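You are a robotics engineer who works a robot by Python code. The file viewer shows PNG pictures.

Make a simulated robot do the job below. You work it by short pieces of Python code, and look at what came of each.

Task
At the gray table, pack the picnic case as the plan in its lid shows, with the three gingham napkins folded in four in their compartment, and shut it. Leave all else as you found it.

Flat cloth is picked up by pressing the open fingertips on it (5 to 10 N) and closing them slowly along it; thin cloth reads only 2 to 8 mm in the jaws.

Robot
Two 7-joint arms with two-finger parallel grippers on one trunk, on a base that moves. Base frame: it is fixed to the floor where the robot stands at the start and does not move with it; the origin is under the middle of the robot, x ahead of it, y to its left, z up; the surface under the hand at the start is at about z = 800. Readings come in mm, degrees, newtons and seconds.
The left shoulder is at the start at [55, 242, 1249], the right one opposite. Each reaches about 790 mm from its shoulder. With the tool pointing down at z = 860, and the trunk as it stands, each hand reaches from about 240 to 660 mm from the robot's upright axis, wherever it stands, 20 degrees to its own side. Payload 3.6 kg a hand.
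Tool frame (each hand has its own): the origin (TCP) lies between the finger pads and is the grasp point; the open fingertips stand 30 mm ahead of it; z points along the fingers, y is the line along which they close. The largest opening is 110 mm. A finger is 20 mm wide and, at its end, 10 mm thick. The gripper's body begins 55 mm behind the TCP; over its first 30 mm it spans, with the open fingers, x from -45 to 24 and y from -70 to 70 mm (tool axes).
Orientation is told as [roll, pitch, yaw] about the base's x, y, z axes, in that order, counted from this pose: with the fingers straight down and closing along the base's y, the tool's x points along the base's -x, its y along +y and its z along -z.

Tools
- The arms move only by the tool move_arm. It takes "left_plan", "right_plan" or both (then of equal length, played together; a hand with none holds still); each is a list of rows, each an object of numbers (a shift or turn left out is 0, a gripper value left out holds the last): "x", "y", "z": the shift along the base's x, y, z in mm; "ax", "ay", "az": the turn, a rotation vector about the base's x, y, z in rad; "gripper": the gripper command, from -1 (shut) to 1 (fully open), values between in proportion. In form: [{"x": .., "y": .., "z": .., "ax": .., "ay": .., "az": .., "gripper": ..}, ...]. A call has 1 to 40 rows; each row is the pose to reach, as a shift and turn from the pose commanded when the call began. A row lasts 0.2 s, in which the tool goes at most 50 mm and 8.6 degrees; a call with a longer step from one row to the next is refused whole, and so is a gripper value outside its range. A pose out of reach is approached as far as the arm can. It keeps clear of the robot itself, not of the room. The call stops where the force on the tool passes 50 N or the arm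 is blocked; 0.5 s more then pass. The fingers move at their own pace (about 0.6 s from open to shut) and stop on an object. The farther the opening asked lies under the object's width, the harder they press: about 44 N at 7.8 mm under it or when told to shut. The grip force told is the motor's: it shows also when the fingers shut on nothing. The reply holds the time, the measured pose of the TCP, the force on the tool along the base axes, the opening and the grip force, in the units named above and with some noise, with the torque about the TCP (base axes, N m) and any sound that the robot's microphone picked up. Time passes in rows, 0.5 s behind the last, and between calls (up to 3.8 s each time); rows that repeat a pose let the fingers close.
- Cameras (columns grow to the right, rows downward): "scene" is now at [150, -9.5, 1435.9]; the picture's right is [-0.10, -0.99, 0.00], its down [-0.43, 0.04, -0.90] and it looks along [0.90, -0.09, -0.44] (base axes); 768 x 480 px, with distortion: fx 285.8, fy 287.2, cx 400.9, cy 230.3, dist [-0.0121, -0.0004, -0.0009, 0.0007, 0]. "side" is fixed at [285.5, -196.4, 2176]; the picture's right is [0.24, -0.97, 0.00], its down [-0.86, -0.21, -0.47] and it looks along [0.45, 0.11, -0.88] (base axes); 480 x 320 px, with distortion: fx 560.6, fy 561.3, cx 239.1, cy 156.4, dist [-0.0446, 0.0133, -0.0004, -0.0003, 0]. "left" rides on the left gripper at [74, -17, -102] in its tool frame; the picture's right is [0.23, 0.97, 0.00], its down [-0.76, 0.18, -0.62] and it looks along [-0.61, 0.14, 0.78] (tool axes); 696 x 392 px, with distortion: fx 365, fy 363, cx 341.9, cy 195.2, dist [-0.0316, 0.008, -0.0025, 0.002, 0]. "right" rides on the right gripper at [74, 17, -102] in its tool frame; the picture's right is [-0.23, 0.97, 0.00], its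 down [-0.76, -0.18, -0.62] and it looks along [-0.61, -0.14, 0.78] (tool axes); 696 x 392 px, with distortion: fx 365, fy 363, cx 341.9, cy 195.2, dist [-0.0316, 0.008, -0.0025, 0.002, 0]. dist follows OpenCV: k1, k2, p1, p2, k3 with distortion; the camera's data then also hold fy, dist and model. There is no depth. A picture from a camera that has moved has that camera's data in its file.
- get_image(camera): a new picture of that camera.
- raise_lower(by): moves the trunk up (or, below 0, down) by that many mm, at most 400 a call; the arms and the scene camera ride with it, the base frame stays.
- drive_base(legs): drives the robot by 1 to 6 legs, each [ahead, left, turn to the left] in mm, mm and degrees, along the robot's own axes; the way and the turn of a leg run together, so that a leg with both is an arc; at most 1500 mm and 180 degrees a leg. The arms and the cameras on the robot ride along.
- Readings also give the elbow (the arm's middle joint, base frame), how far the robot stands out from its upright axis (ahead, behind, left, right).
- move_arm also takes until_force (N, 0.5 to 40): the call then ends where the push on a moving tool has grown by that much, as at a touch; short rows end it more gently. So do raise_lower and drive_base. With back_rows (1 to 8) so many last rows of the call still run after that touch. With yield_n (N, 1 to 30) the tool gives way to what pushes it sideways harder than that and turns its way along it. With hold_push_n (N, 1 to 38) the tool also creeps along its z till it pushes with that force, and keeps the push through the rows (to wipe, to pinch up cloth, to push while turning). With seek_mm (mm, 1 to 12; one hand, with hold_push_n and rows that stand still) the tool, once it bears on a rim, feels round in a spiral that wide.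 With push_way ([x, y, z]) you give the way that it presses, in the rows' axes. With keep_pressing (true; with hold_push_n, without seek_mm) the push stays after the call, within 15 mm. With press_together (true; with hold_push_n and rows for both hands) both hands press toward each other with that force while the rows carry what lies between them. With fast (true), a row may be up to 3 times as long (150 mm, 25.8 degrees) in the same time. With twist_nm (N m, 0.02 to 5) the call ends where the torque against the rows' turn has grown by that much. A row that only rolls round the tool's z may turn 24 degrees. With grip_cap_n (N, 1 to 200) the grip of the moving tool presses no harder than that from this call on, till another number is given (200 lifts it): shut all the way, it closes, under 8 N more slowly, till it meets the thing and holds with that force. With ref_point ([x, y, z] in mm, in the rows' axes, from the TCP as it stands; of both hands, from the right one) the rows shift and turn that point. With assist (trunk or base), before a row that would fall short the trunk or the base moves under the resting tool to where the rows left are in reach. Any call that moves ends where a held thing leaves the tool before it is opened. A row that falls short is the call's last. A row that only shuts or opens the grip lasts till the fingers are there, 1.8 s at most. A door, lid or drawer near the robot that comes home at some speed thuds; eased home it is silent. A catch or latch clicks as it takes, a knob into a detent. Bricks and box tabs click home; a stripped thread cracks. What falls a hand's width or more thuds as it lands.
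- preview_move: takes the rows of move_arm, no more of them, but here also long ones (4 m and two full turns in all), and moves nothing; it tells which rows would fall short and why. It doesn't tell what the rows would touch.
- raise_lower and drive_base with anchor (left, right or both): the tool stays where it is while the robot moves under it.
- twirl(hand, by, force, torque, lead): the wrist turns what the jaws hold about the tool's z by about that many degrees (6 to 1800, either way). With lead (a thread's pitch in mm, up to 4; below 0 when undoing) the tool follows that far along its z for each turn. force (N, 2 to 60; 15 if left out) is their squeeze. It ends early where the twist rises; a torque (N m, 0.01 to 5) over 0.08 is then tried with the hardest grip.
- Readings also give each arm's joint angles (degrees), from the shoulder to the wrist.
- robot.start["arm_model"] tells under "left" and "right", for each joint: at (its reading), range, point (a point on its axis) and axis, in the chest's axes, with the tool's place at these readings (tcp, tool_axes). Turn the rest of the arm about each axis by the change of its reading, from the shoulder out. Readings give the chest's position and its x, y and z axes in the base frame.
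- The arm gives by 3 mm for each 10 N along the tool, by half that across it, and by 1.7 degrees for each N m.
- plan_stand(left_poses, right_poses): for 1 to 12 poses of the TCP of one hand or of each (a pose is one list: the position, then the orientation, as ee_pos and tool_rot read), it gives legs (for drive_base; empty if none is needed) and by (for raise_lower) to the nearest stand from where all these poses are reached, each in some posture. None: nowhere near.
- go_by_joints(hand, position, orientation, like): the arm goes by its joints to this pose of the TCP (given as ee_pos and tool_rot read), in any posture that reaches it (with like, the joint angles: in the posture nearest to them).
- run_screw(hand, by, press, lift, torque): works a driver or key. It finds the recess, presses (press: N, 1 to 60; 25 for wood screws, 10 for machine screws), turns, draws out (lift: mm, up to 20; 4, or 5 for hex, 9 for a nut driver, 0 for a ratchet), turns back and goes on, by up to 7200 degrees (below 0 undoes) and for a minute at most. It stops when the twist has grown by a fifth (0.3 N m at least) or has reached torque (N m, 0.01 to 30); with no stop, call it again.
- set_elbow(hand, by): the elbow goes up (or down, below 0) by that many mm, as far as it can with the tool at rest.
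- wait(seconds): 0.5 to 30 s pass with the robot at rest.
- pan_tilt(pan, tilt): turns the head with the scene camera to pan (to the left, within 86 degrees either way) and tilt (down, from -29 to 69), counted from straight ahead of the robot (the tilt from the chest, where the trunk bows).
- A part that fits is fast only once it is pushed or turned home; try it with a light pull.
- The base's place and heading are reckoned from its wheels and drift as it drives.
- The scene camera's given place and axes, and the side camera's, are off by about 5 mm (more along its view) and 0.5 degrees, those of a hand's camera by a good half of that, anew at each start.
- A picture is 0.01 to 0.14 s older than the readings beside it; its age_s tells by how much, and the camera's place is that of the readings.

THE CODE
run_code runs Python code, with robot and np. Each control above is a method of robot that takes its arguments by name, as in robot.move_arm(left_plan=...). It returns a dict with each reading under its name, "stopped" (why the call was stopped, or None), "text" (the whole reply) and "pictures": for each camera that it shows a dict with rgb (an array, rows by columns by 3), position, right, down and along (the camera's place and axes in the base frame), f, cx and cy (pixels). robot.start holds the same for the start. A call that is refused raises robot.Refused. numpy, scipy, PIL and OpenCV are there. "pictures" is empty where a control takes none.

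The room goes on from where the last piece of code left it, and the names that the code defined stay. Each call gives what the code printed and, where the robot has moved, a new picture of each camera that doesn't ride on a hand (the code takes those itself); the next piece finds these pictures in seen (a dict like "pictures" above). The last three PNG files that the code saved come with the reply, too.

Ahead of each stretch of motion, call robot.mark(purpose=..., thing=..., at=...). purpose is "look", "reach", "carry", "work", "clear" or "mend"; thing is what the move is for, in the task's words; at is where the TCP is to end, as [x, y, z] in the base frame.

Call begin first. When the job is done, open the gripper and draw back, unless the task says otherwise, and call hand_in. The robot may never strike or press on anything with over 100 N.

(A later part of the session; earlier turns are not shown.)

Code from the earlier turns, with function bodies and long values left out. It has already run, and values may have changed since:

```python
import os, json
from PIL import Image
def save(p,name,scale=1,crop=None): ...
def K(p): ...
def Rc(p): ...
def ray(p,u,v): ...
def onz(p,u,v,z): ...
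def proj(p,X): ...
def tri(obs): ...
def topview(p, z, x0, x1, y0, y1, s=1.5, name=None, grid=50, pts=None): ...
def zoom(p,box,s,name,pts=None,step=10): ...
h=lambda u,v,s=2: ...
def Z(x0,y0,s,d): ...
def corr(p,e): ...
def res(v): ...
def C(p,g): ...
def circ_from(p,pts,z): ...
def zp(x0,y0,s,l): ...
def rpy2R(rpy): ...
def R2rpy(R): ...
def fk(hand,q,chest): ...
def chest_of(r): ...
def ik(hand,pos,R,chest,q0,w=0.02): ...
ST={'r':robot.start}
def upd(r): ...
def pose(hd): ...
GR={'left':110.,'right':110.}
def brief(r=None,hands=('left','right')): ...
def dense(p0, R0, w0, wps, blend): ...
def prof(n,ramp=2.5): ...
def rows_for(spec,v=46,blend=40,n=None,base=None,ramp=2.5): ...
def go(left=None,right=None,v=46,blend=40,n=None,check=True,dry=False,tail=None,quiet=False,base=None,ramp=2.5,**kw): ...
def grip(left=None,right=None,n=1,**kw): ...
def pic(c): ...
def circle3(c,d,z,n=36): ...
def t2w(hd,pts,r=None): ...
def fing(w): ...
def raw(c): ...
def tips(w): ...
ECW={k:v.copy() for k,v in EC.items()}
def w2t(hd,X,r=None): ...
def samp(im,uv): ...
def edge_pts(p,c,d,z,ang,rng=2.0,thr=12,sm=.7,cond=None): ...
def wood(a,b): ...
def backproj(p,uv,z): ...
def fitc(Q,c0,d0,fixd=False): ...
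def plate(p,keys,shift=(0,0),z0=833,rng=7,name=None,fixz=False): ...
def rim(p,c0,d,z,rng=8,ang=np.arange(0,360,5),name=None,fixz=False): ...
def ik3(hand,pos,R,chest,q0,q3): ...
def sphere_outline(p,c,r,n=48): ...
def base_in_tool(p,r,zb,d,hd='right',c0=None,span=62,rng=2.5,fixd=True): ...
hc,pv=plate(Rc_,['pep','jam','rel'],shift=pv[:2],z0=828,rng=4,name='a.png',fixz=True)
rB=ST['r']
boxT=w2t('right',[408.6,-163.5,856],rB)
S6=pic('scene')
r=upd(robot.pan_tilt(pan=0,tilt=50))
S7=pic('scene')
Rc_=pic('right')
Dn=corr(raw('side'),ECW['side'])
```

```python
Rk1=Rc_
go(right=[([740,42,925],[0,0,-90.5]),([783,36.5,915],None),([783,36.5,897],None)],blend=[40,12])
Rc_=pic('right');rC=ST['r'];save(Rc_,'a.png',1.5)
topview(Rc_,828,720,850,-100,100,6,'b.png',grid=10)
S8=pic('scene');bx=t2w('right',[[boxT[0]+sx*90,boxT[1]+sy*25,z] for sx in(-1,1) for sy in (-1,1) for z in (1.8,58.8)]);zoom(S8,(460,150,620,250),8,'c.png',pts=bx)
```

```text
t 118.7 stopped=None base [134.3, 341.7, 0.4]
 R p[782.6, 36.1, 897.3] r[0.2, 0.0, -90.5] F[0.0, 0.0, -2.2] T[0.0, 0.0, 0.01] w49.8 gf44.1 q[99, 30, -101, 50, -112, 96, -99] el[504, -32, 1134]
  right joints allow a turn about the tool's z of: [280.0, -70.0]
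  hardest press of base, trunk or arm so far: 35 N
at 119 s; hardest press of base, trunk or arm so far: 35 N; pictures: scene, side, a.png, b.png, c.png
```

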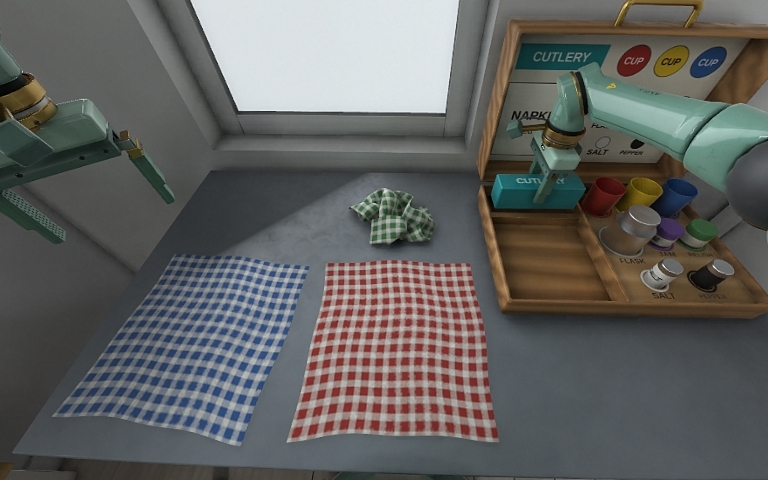

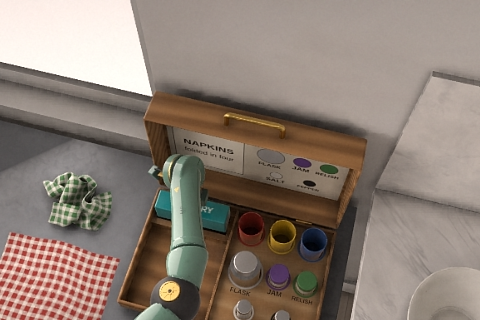

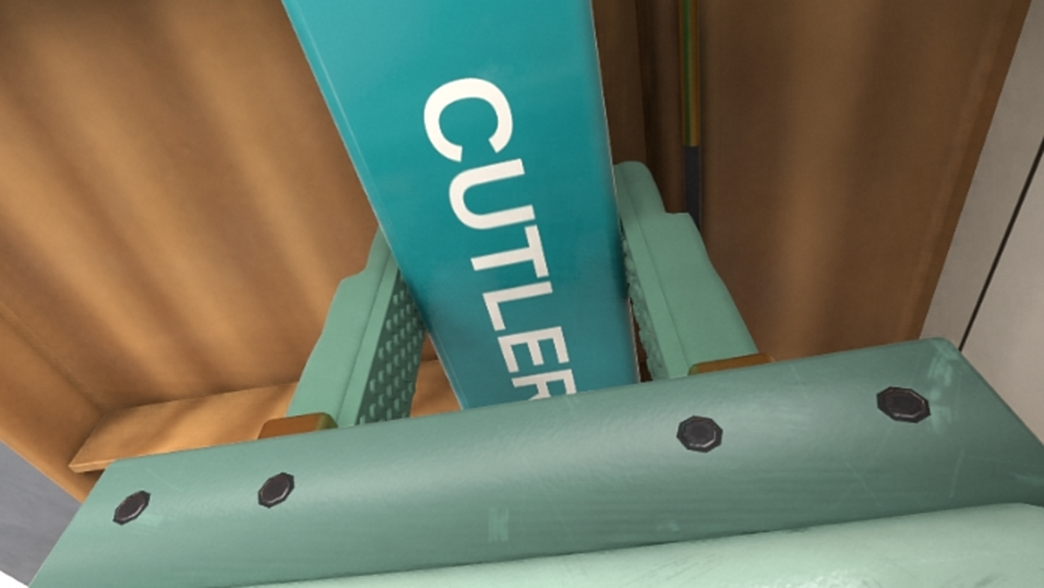

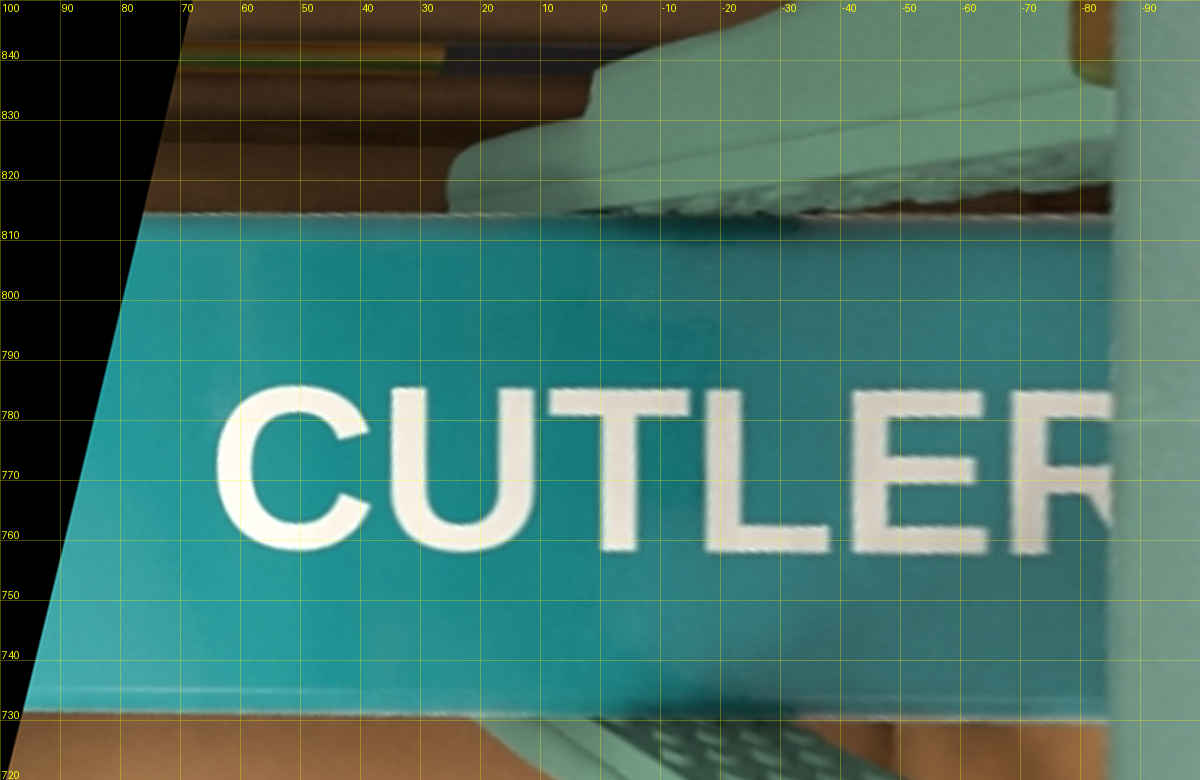

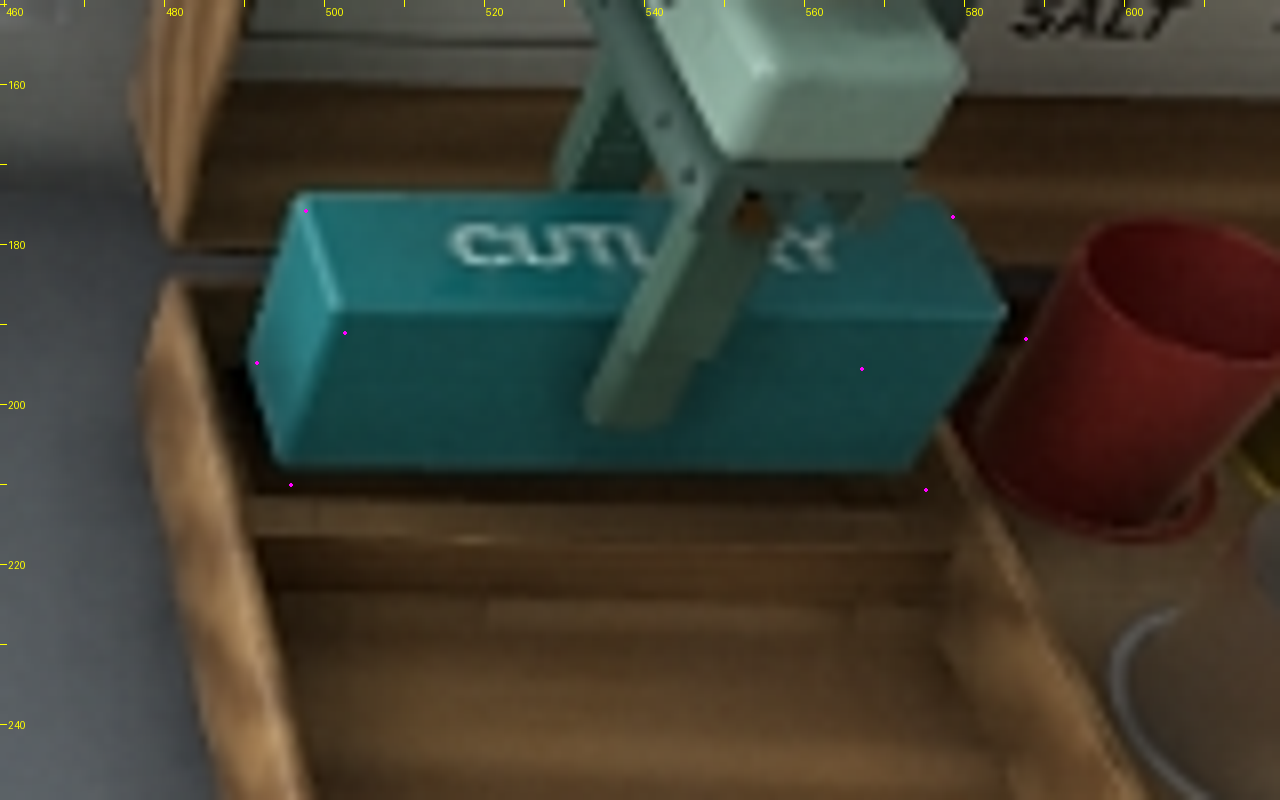

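```python
Dn=corr(raw('side'),ECW['side']);topview(Dn,900,700,860,-100,160,5,'a.png',grid=10)
topview(S8,828,720,860,-100,160,5,'b.png',grid=10);topview(S8,838.5,720,860,-100,160,5,'c.png',grid=10)
```

```text
at 119 s; hardest press of base, trunk or arm so far: 35 N; pictures: a.png, b.png, c.png
```

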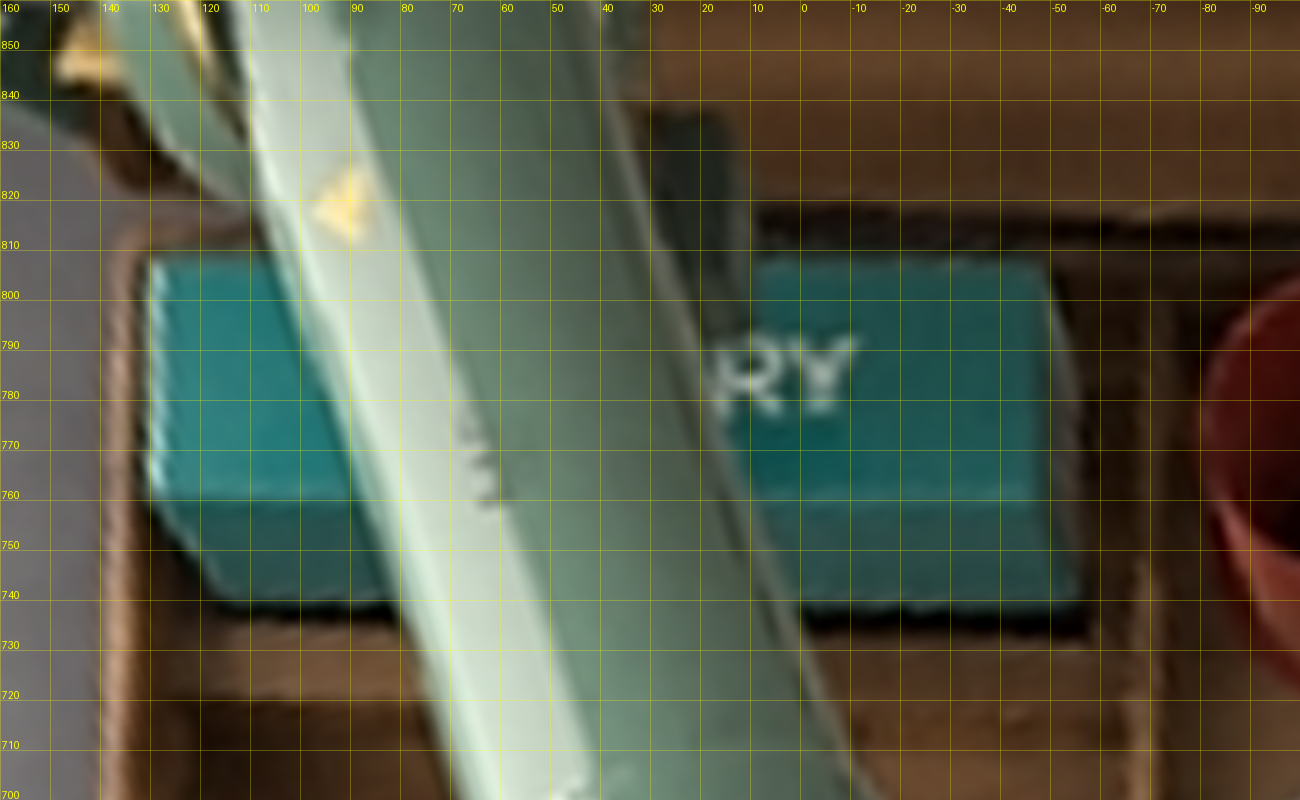

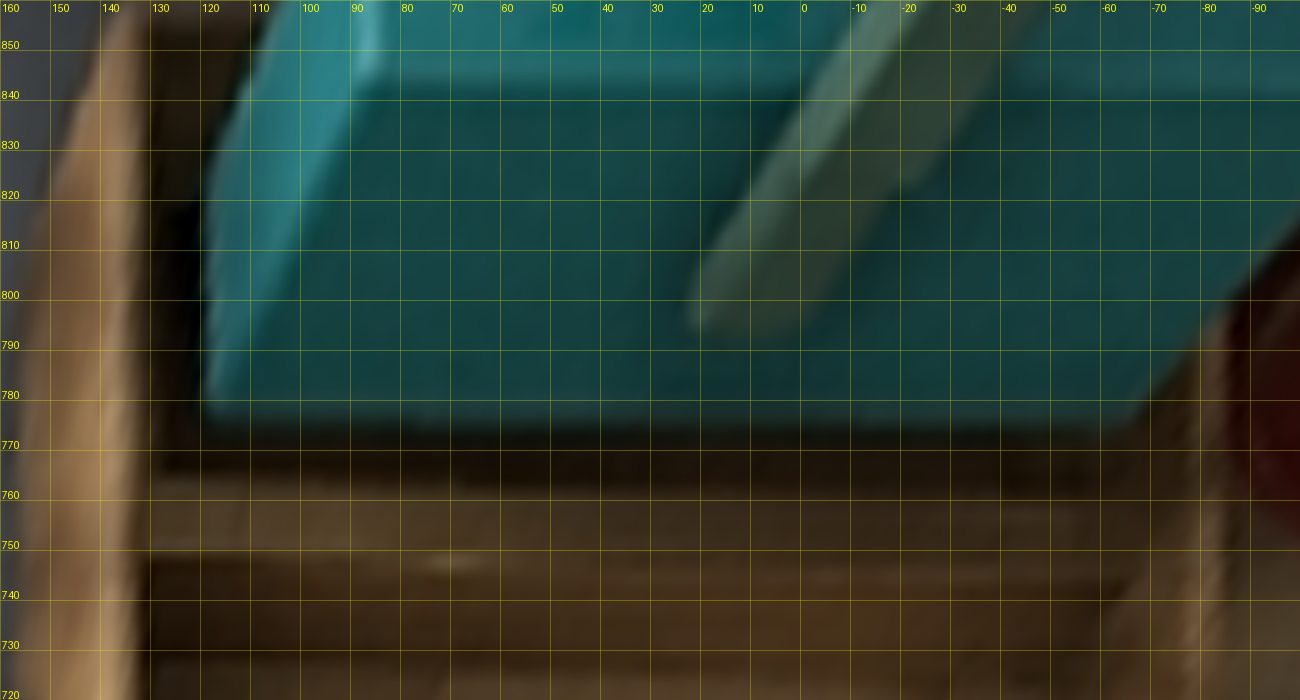

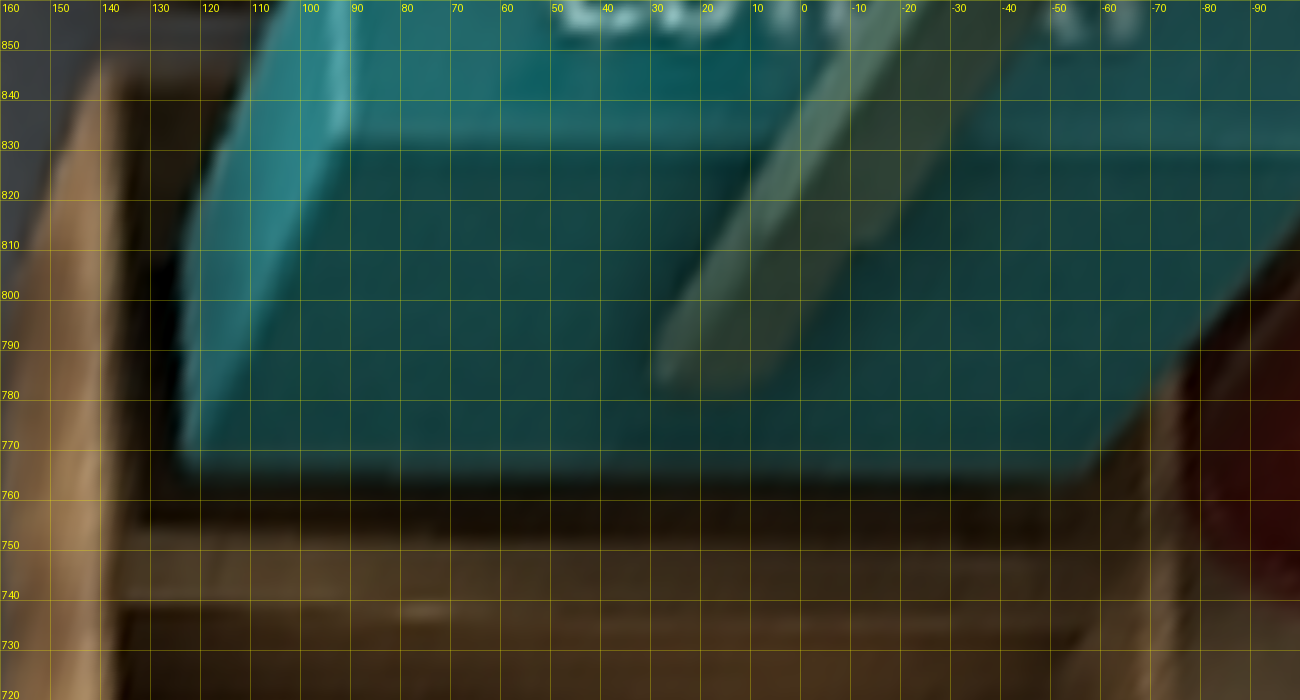

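```python
r=go(right=[([783.6,35.5,892],[0,0,-90.9]),([783.6,35.5,857],None)],v=8,blend=3,ramp=1,until_force=7)
S8=pic('scene');zoom(S8,(460,150,620,250),6,'c.png')
```

```text
t 121.0 stopped=stopped in row 6 (right hand): the force on the tool changed by as much as was asked; the commanded pose now lies on the row's line, as far along as the tool got base [134.3, 341.8, 0.4]
 R p[783.4, 36.3, 864.0] r[0.1, 0.1, -91.0] F[1.1, -0.3, -1.0] T[0.11, 0.1, -0.03] w49.8 gf43.7 q[95, 28, -101, 46, -112, 92, -98] el[506, -25, 1115]
  right joints allow a turn about the tool's z of: [280.0, -70.0]
  hardest press of base, trunk or arm so far: 35 N
  stopped in row 6 (right hand): the force on the tool changed by as much as was asked; the commanded pose now lies on the row's line, as far along as the tool got
at 121 s; hardest press of base, trunk or arm so far: 35 N; pictures: scene, side, c.png
```

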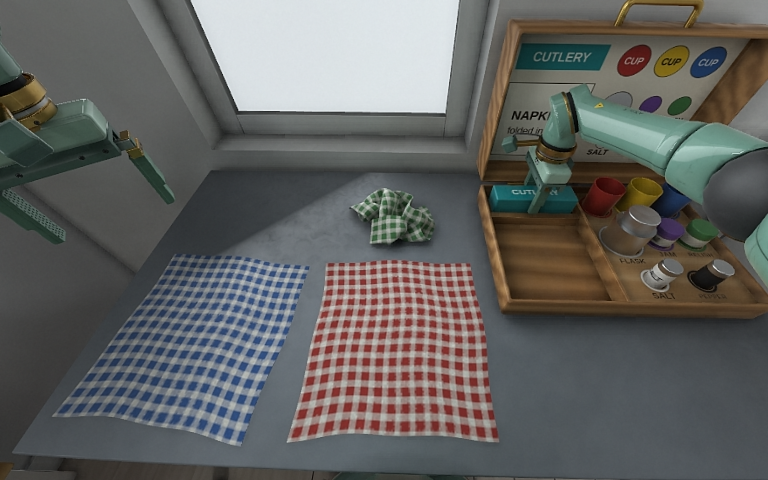

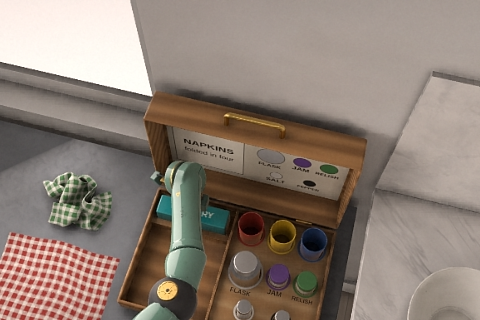

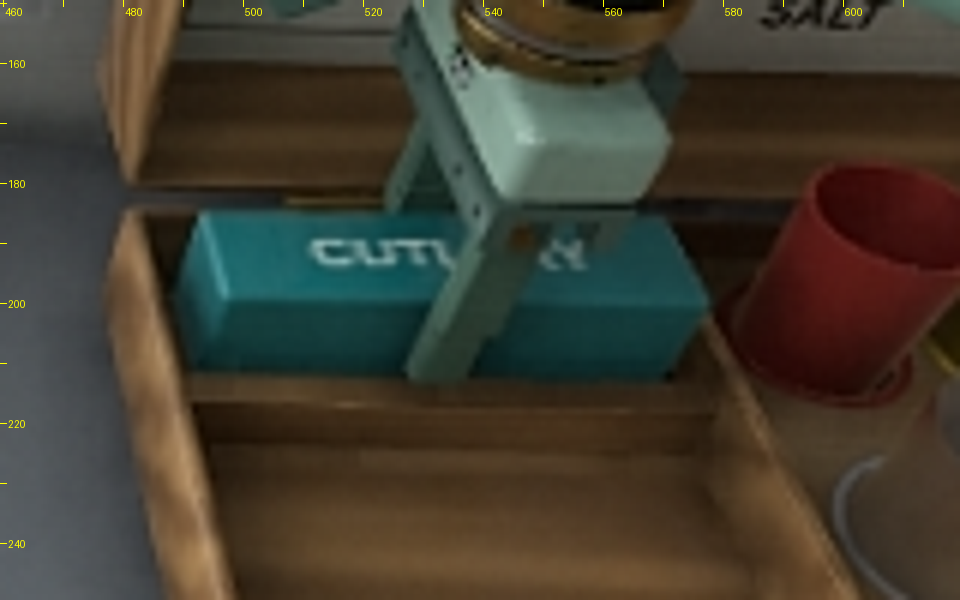

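```python
topview(S8,803,300,900,150,900,1.9,'a.png',grid=50)
zoom(S8,(335,175,450,260),11,'b.png')
Dn=corr(raw('side'),ECW['side']);zoom(Dn,(30,160,125,240),12,'c.png')
```

```text
at 121 s; hardest press of base, trunk or arm so far: 35 N; pictures: a.png, b.png, c.png
```

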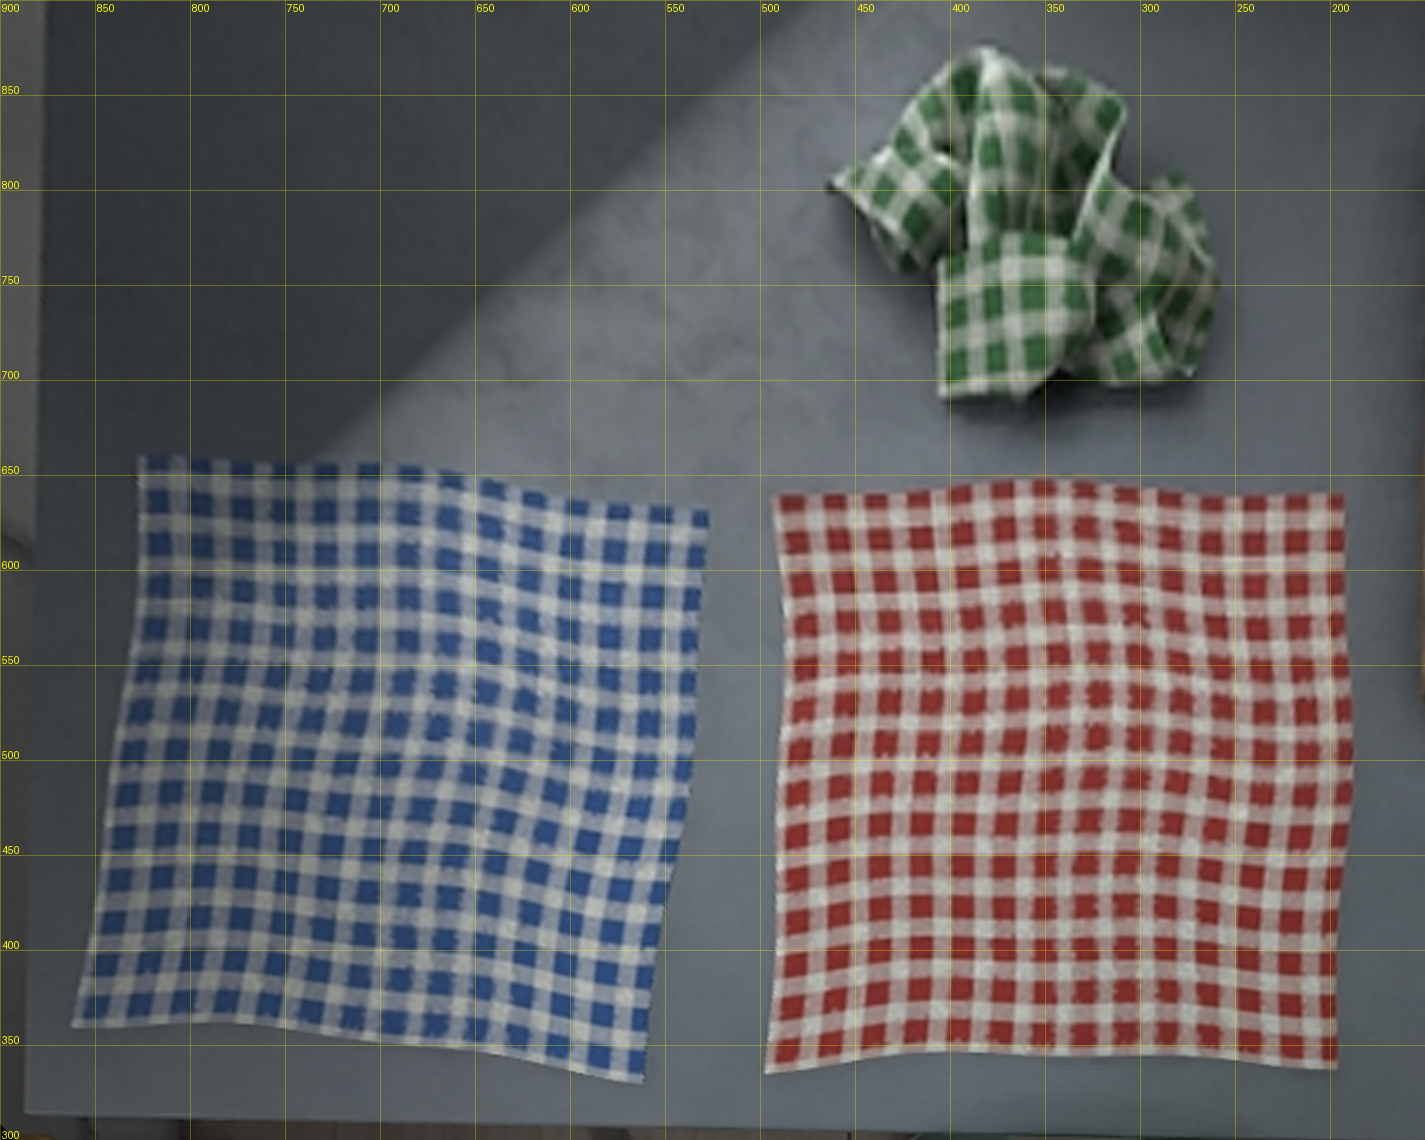

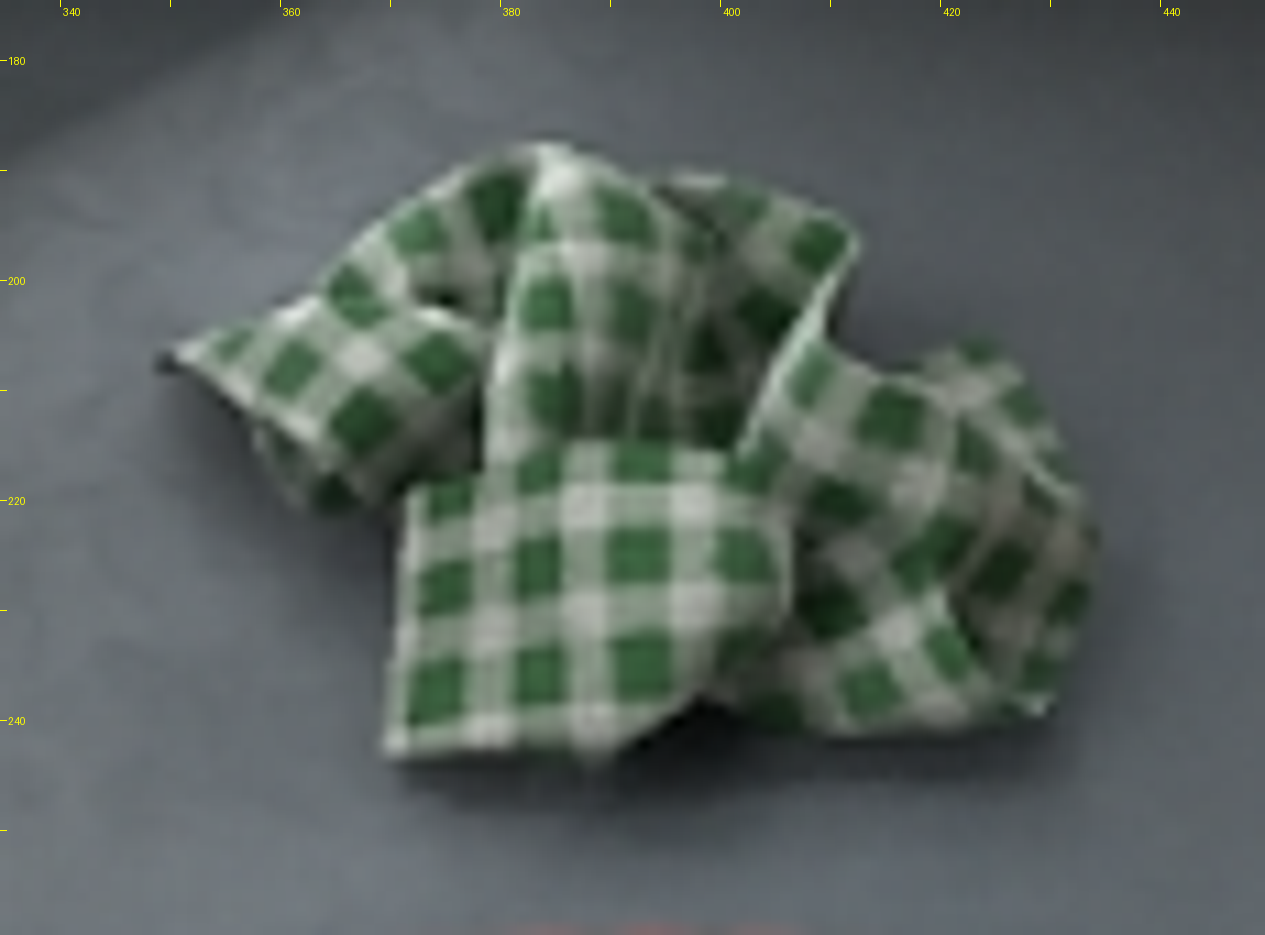

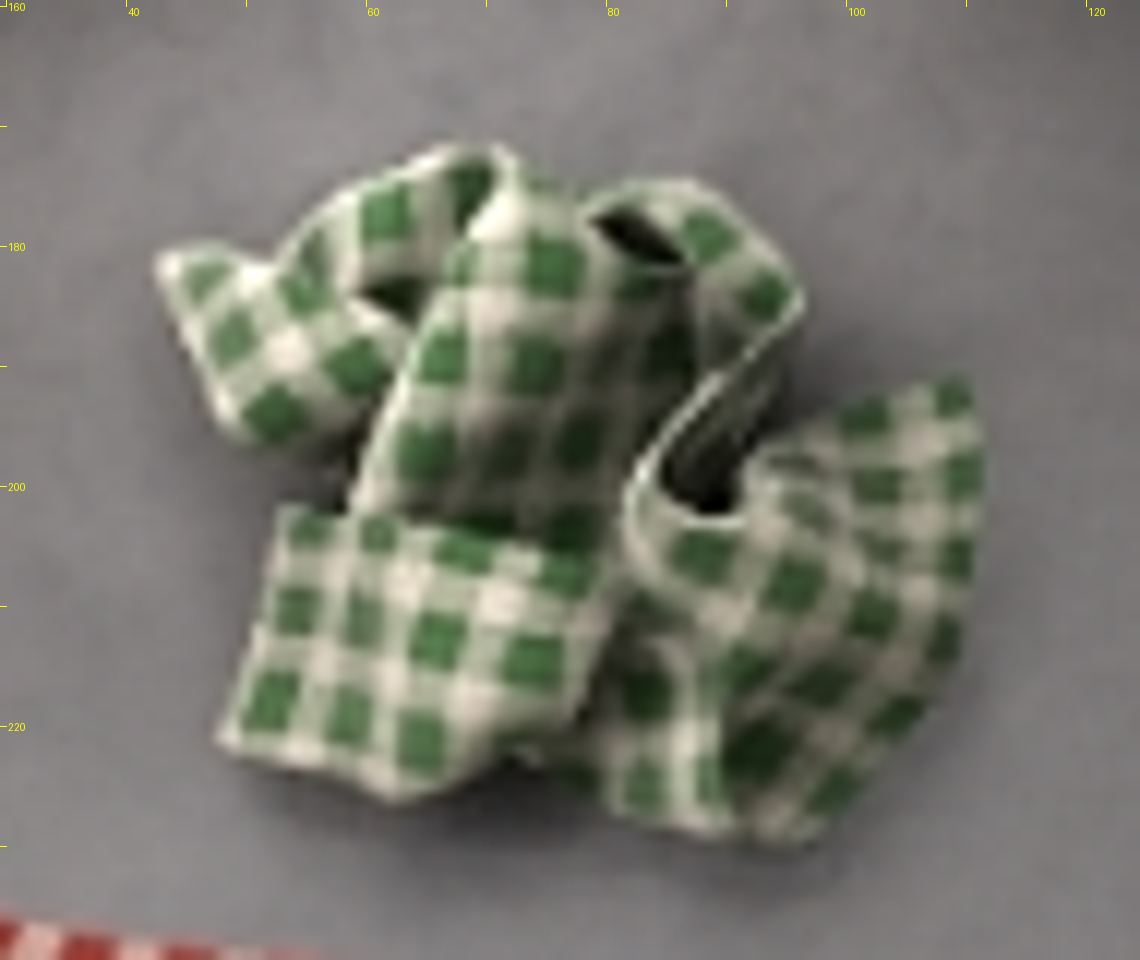

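```python
robot.mark(purpose="clear",thing="cutlery box",at=[783.5,36,915])
grip(right=59)
robot.mark(purpose="reach",thing="red napkin",at=[487,203,832])
go(right=[([783.4,36,918],[0,0,-91],59),([700,70,935],None,54),([487,203,905],[0,0,-90],50)],left=[([487,474,905],[0,0,90],50)],blend=[18,40],grip_cap_n=200)
Ra=pic('right');La=pic('left')
topview(Ra,801,320,660,100,300,3.5,'a.png',grid=20);topview(La,801,320,660,380,580,3.5,'b.png',grid=20)
Image.fromarray(np.hstack([np.array(Image.open('b.png')),np.array(Image.open('a.png'))])).save('c.png');os.remove('a.png');os.remove('b.png')
```

```text
t 121.6 stopped=None base [134.3, 341.8, 0.4]
 R p[783.6, 36.0, 863.5] r[0.0, 0.1, -91.0] F[0.2, 0.2, 0.2] T[-0.03, 0.03, 0.0] w58.7 gf0.1 q[95, 28, -101, 46, -112, 92, -98] el[506, -24, 1115]
  left_mean force: [-0.01, 0.34, 0.12]
  right_mean force: [0.3, 0.06, -0.11]
  right joints allow a turn about the tool's z of: [280.0, -70.0]
  hardest press of base, trunk or arm so far: 35 N
t 124.6 stopped=None base [134.3, 341.7, 0.4]
 L p[486.0, 473.7, 905.1] r[0.0, -0.2, 90.2] F[-0.3, 0.3, 0.2] T[-0.04, -0.02, 0.0] w49.0 gf0.1 q[81, 40, -81, 133, -144, 120, -40] el[459, 760, 1067]
 R p[487.1, 203.1, 905.2] r[-0.2, 0.1, -90.0] F[0.6, 0.0, 0.0] T[0.0, 0.07, 0.01] w49.8 gf0.1 q[98, 41, -99, 133, -129, 100, -28] el[474, -84, 1132]
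  left joints allow a turn about the tool's z of: [150.0, -230.0]
  right joints allow a turn about the tool's z of: [230.0, -160.0]
  hardest press of base, trunk or arm so far: 35 N
at 125 s; hardest press of base, trunk or arm so far: 35 N; pictures: scene, side, c.png
```

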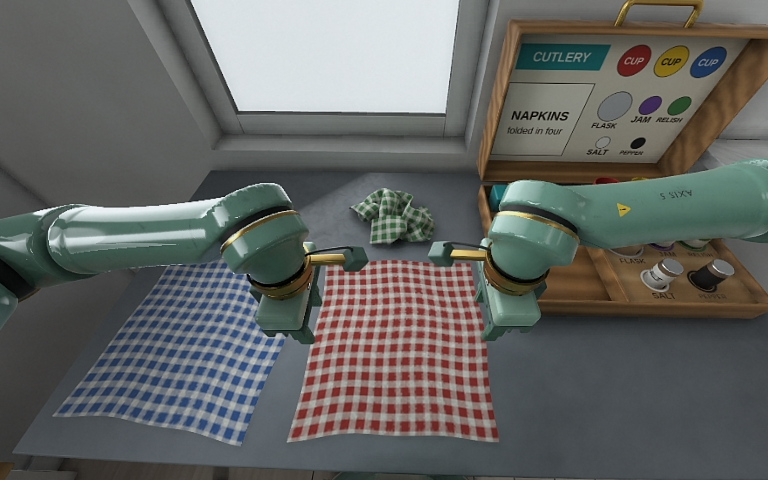

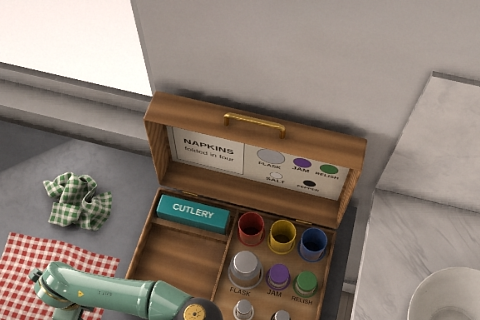

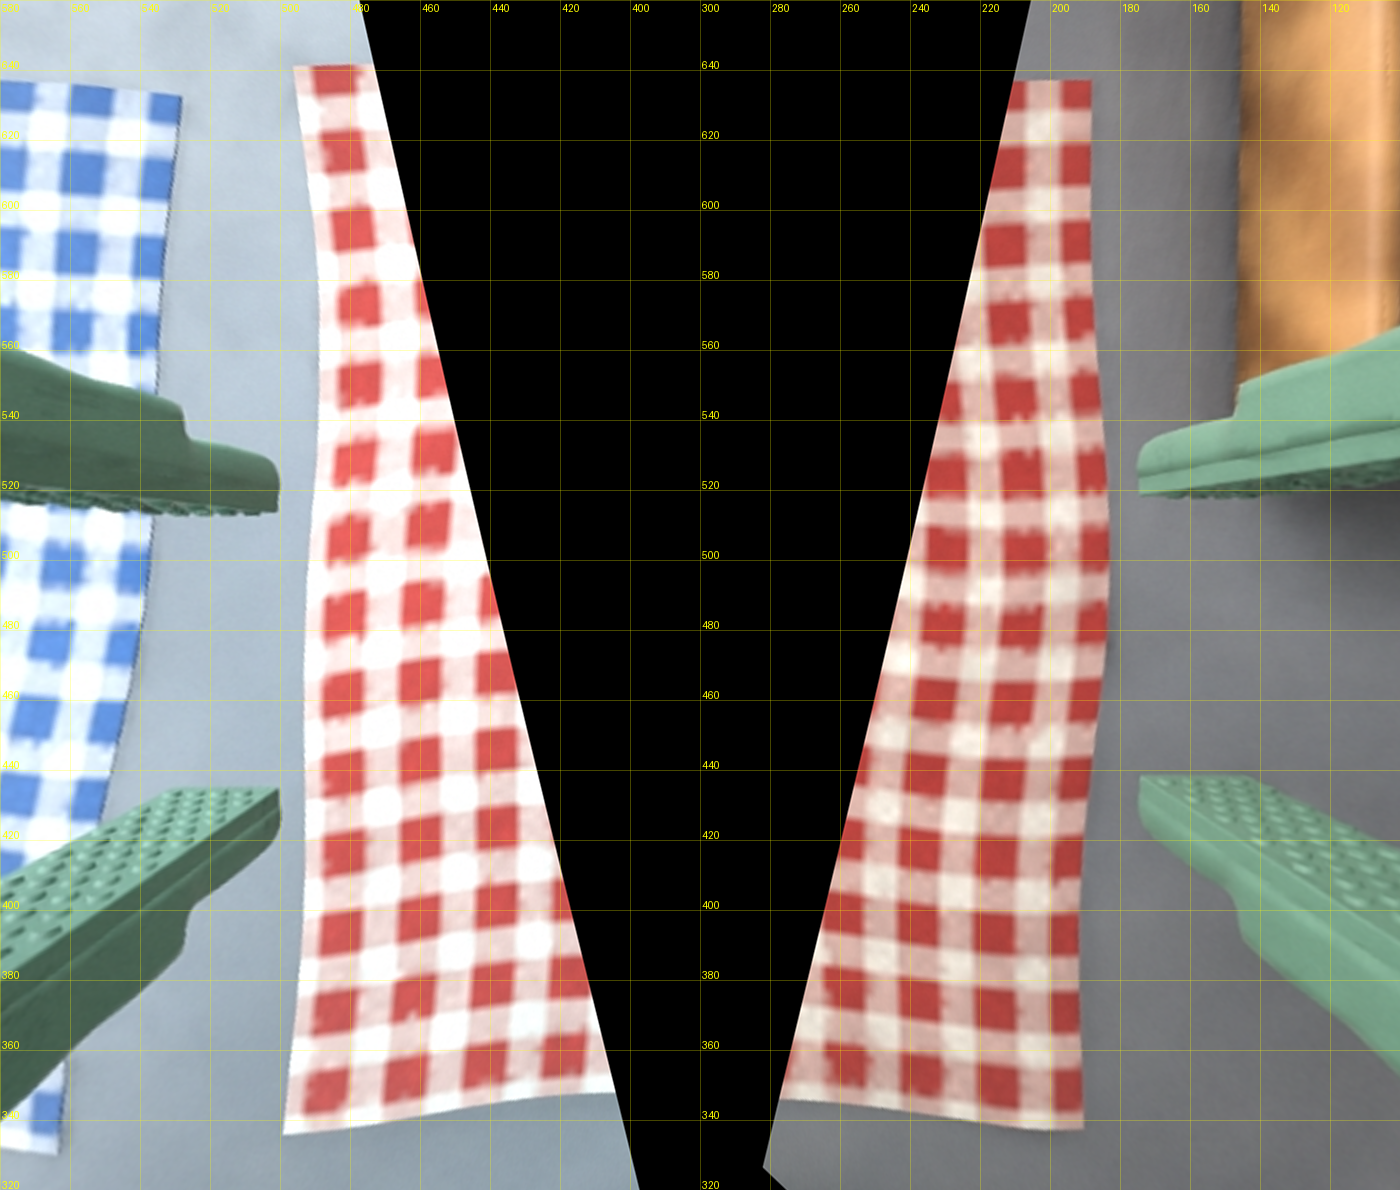

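```python
go(right=[([487.3,199,837],[0,0,-90],50)],left=[([489.5,476,841],[0,0,90],50)],v=30)
def pinch(hands,w0,N=7,hold=4,step=6.,**kw):
    ws=[w0]*hold+list(np.arange(w0-step,6,-step))+[0,0,0]
    pl={hd+'_plan':[dict(gripper=float(w/55-1)) for w in ws] for hd in hands}
    r=upd(robot.move_arm(**pl,hold_push_n=N,**kw))
    for hd in hands: GR[hd]=0
    brief(r,hands);return r
robot.mark(purpose="work",thing="red napkin",at=[487.3,199,830])
r=pinch(('left','right'),50)
Ra=pic('right');La=pic('left')
def both(name,s=1):
    im=np.hstack([pic('left')['rgb'],pic('right')['rgb']]);save(im,name,s)
both('a.png',1.1)
```

```text
t 125.9 stopped=None base [134.3, 341.8, 0.4]
 L p[489.5, 476.1, 841.7] r[0.0, 0.2, 89.7] F[-0.1, 0.2, 0.4] T[-0.02, 0.01, 0.0] w49.0 gf0.0 q[74, 41, -86, 128, -150, 112, -40] el[444, 763, 1036]
 R p[487.3, 198.9, 837.4] r[-0.2, 0.1, -90.1] F[0.2, -0.2, 0.2] T[0.03, 0.02, 0.01] w49.8 gf0.0 q[90, 40, -105, 129, -138, 94, -26] el[470, -83, 1094]
  left joints allow a turn about the tool's z of: [170.0, -220.0]
  right joints allow a turn about the tool's z of: [220.0, -170.0]
  hardest press of base, trunk or arm so far: 35 N
t 130.5 stopped=None base [134.4, 341.8, 0.4]
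 L p[489.9, 476.0, 833.6] r[-0.2, 0.3, 90.1] F[1.0, 0.9, 6.3] T[0.04, -0.03, -0.01] w1.9 gf27.7 q[73, 41, -87, 128, -151, 110, -40] el[443, 762, 1032]
 R p[486.5, 199.3, 830.5] r[0.0, 0.0, -90.0] F[0.4, -0.9, 7.0] T[-0.01, 0.08, 0.01] w1.9 gf32.2 q[89, 40, -105, 128, -139, 93, -26] el[471, -81, 1090]
  left_mean force: [-0.19, 0.37, 5.71]
  right_mean force: [-0.16, -0.34, 5.95]
  left joints allow a turn about the tool's z of: [170.0, -220.0]
  right joints allow a turn about the tool's z of: [220.0, -170.0]
  hardest press of base, trunk or arm so far: 35 N
at 131 s; hardest press of base, trunk or arm so far: 35 N; pictures: scene, side, a.png
```

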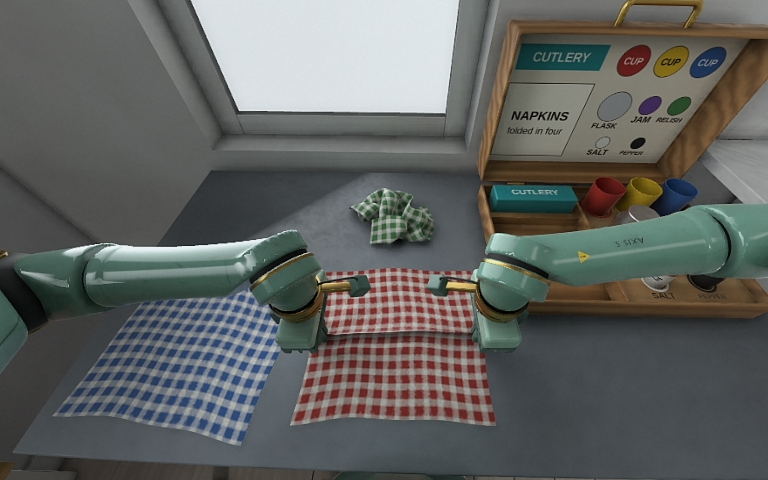

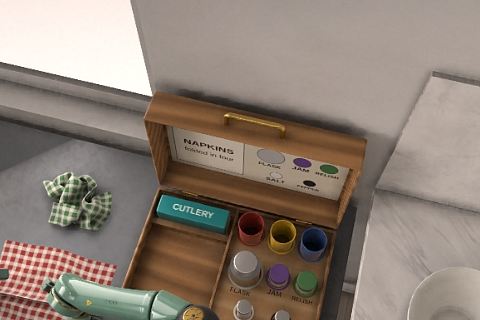

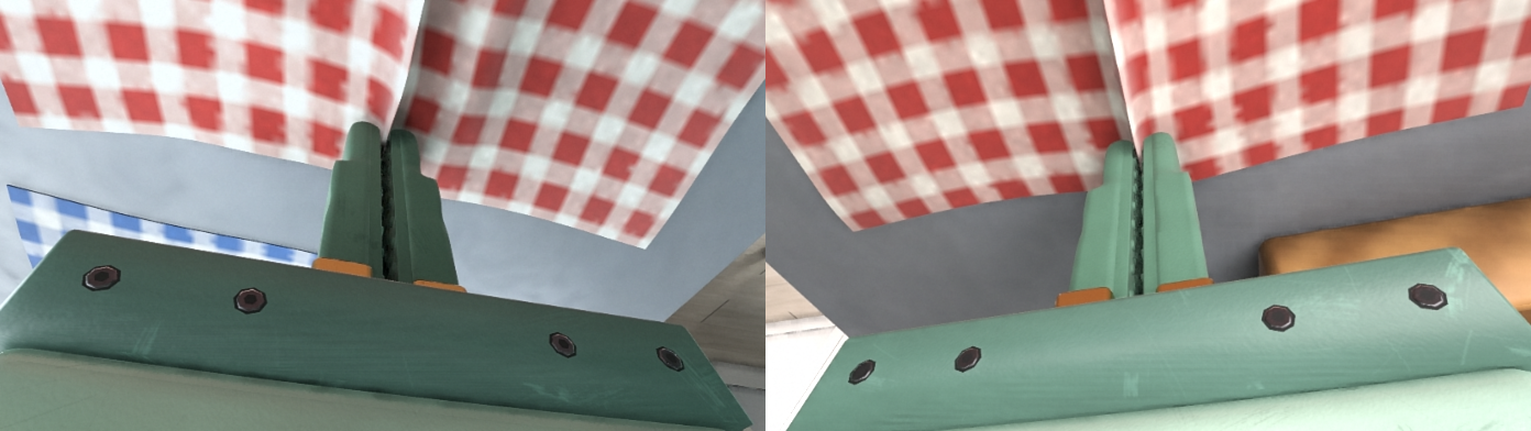

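```python
robot.mark(purpose="work",thing="red napkin",at=[458,208,982])
go(right=[([487,199,900],[0,0,-90]),([458,208,982],None)],left=[([489.5,476,903],[0,0,90]),([459,486,985],None)],v=28,blend=40)
S9=pic('scene');zoom(S9,(240,220,560,480),4,'a.png');both('b.png',1.1)
```

```text
t 132.6 stopped=None base [134.3, 341.7, 0.4]
 L p[458.6, 485.9, 982.3] r[0.1, 0.0, 89.5] F[-0.2, -1.5, -0.1] T[-0.05, -0.01, -0.01] w1.9 gf27.6 q[91, 42, -74, 140, -132, 127, -39] el[463, 770, 1115]
 R p[458.7, 207.9, 979.9] r[0.0, 0.1, -90.0] F[0.1, 1.7, 0.1] T[0.02, 0.04, 0.01] w1.9 gf32.2 q[106, 40, -90, 139, -119, 108, -25] el[476, -81, 1173]
  left joints allow a turn about the tool's z of: [150.0, -230.0]
  right joints allow a turn about the tool's z of: [230.0, -150.0]
  hardest press of base, trunk or arm so far: 35 N
at 133 s; hardest press of base, trunk or arm so far: 35 N; pictures: scene, side, a.png, b.png
```

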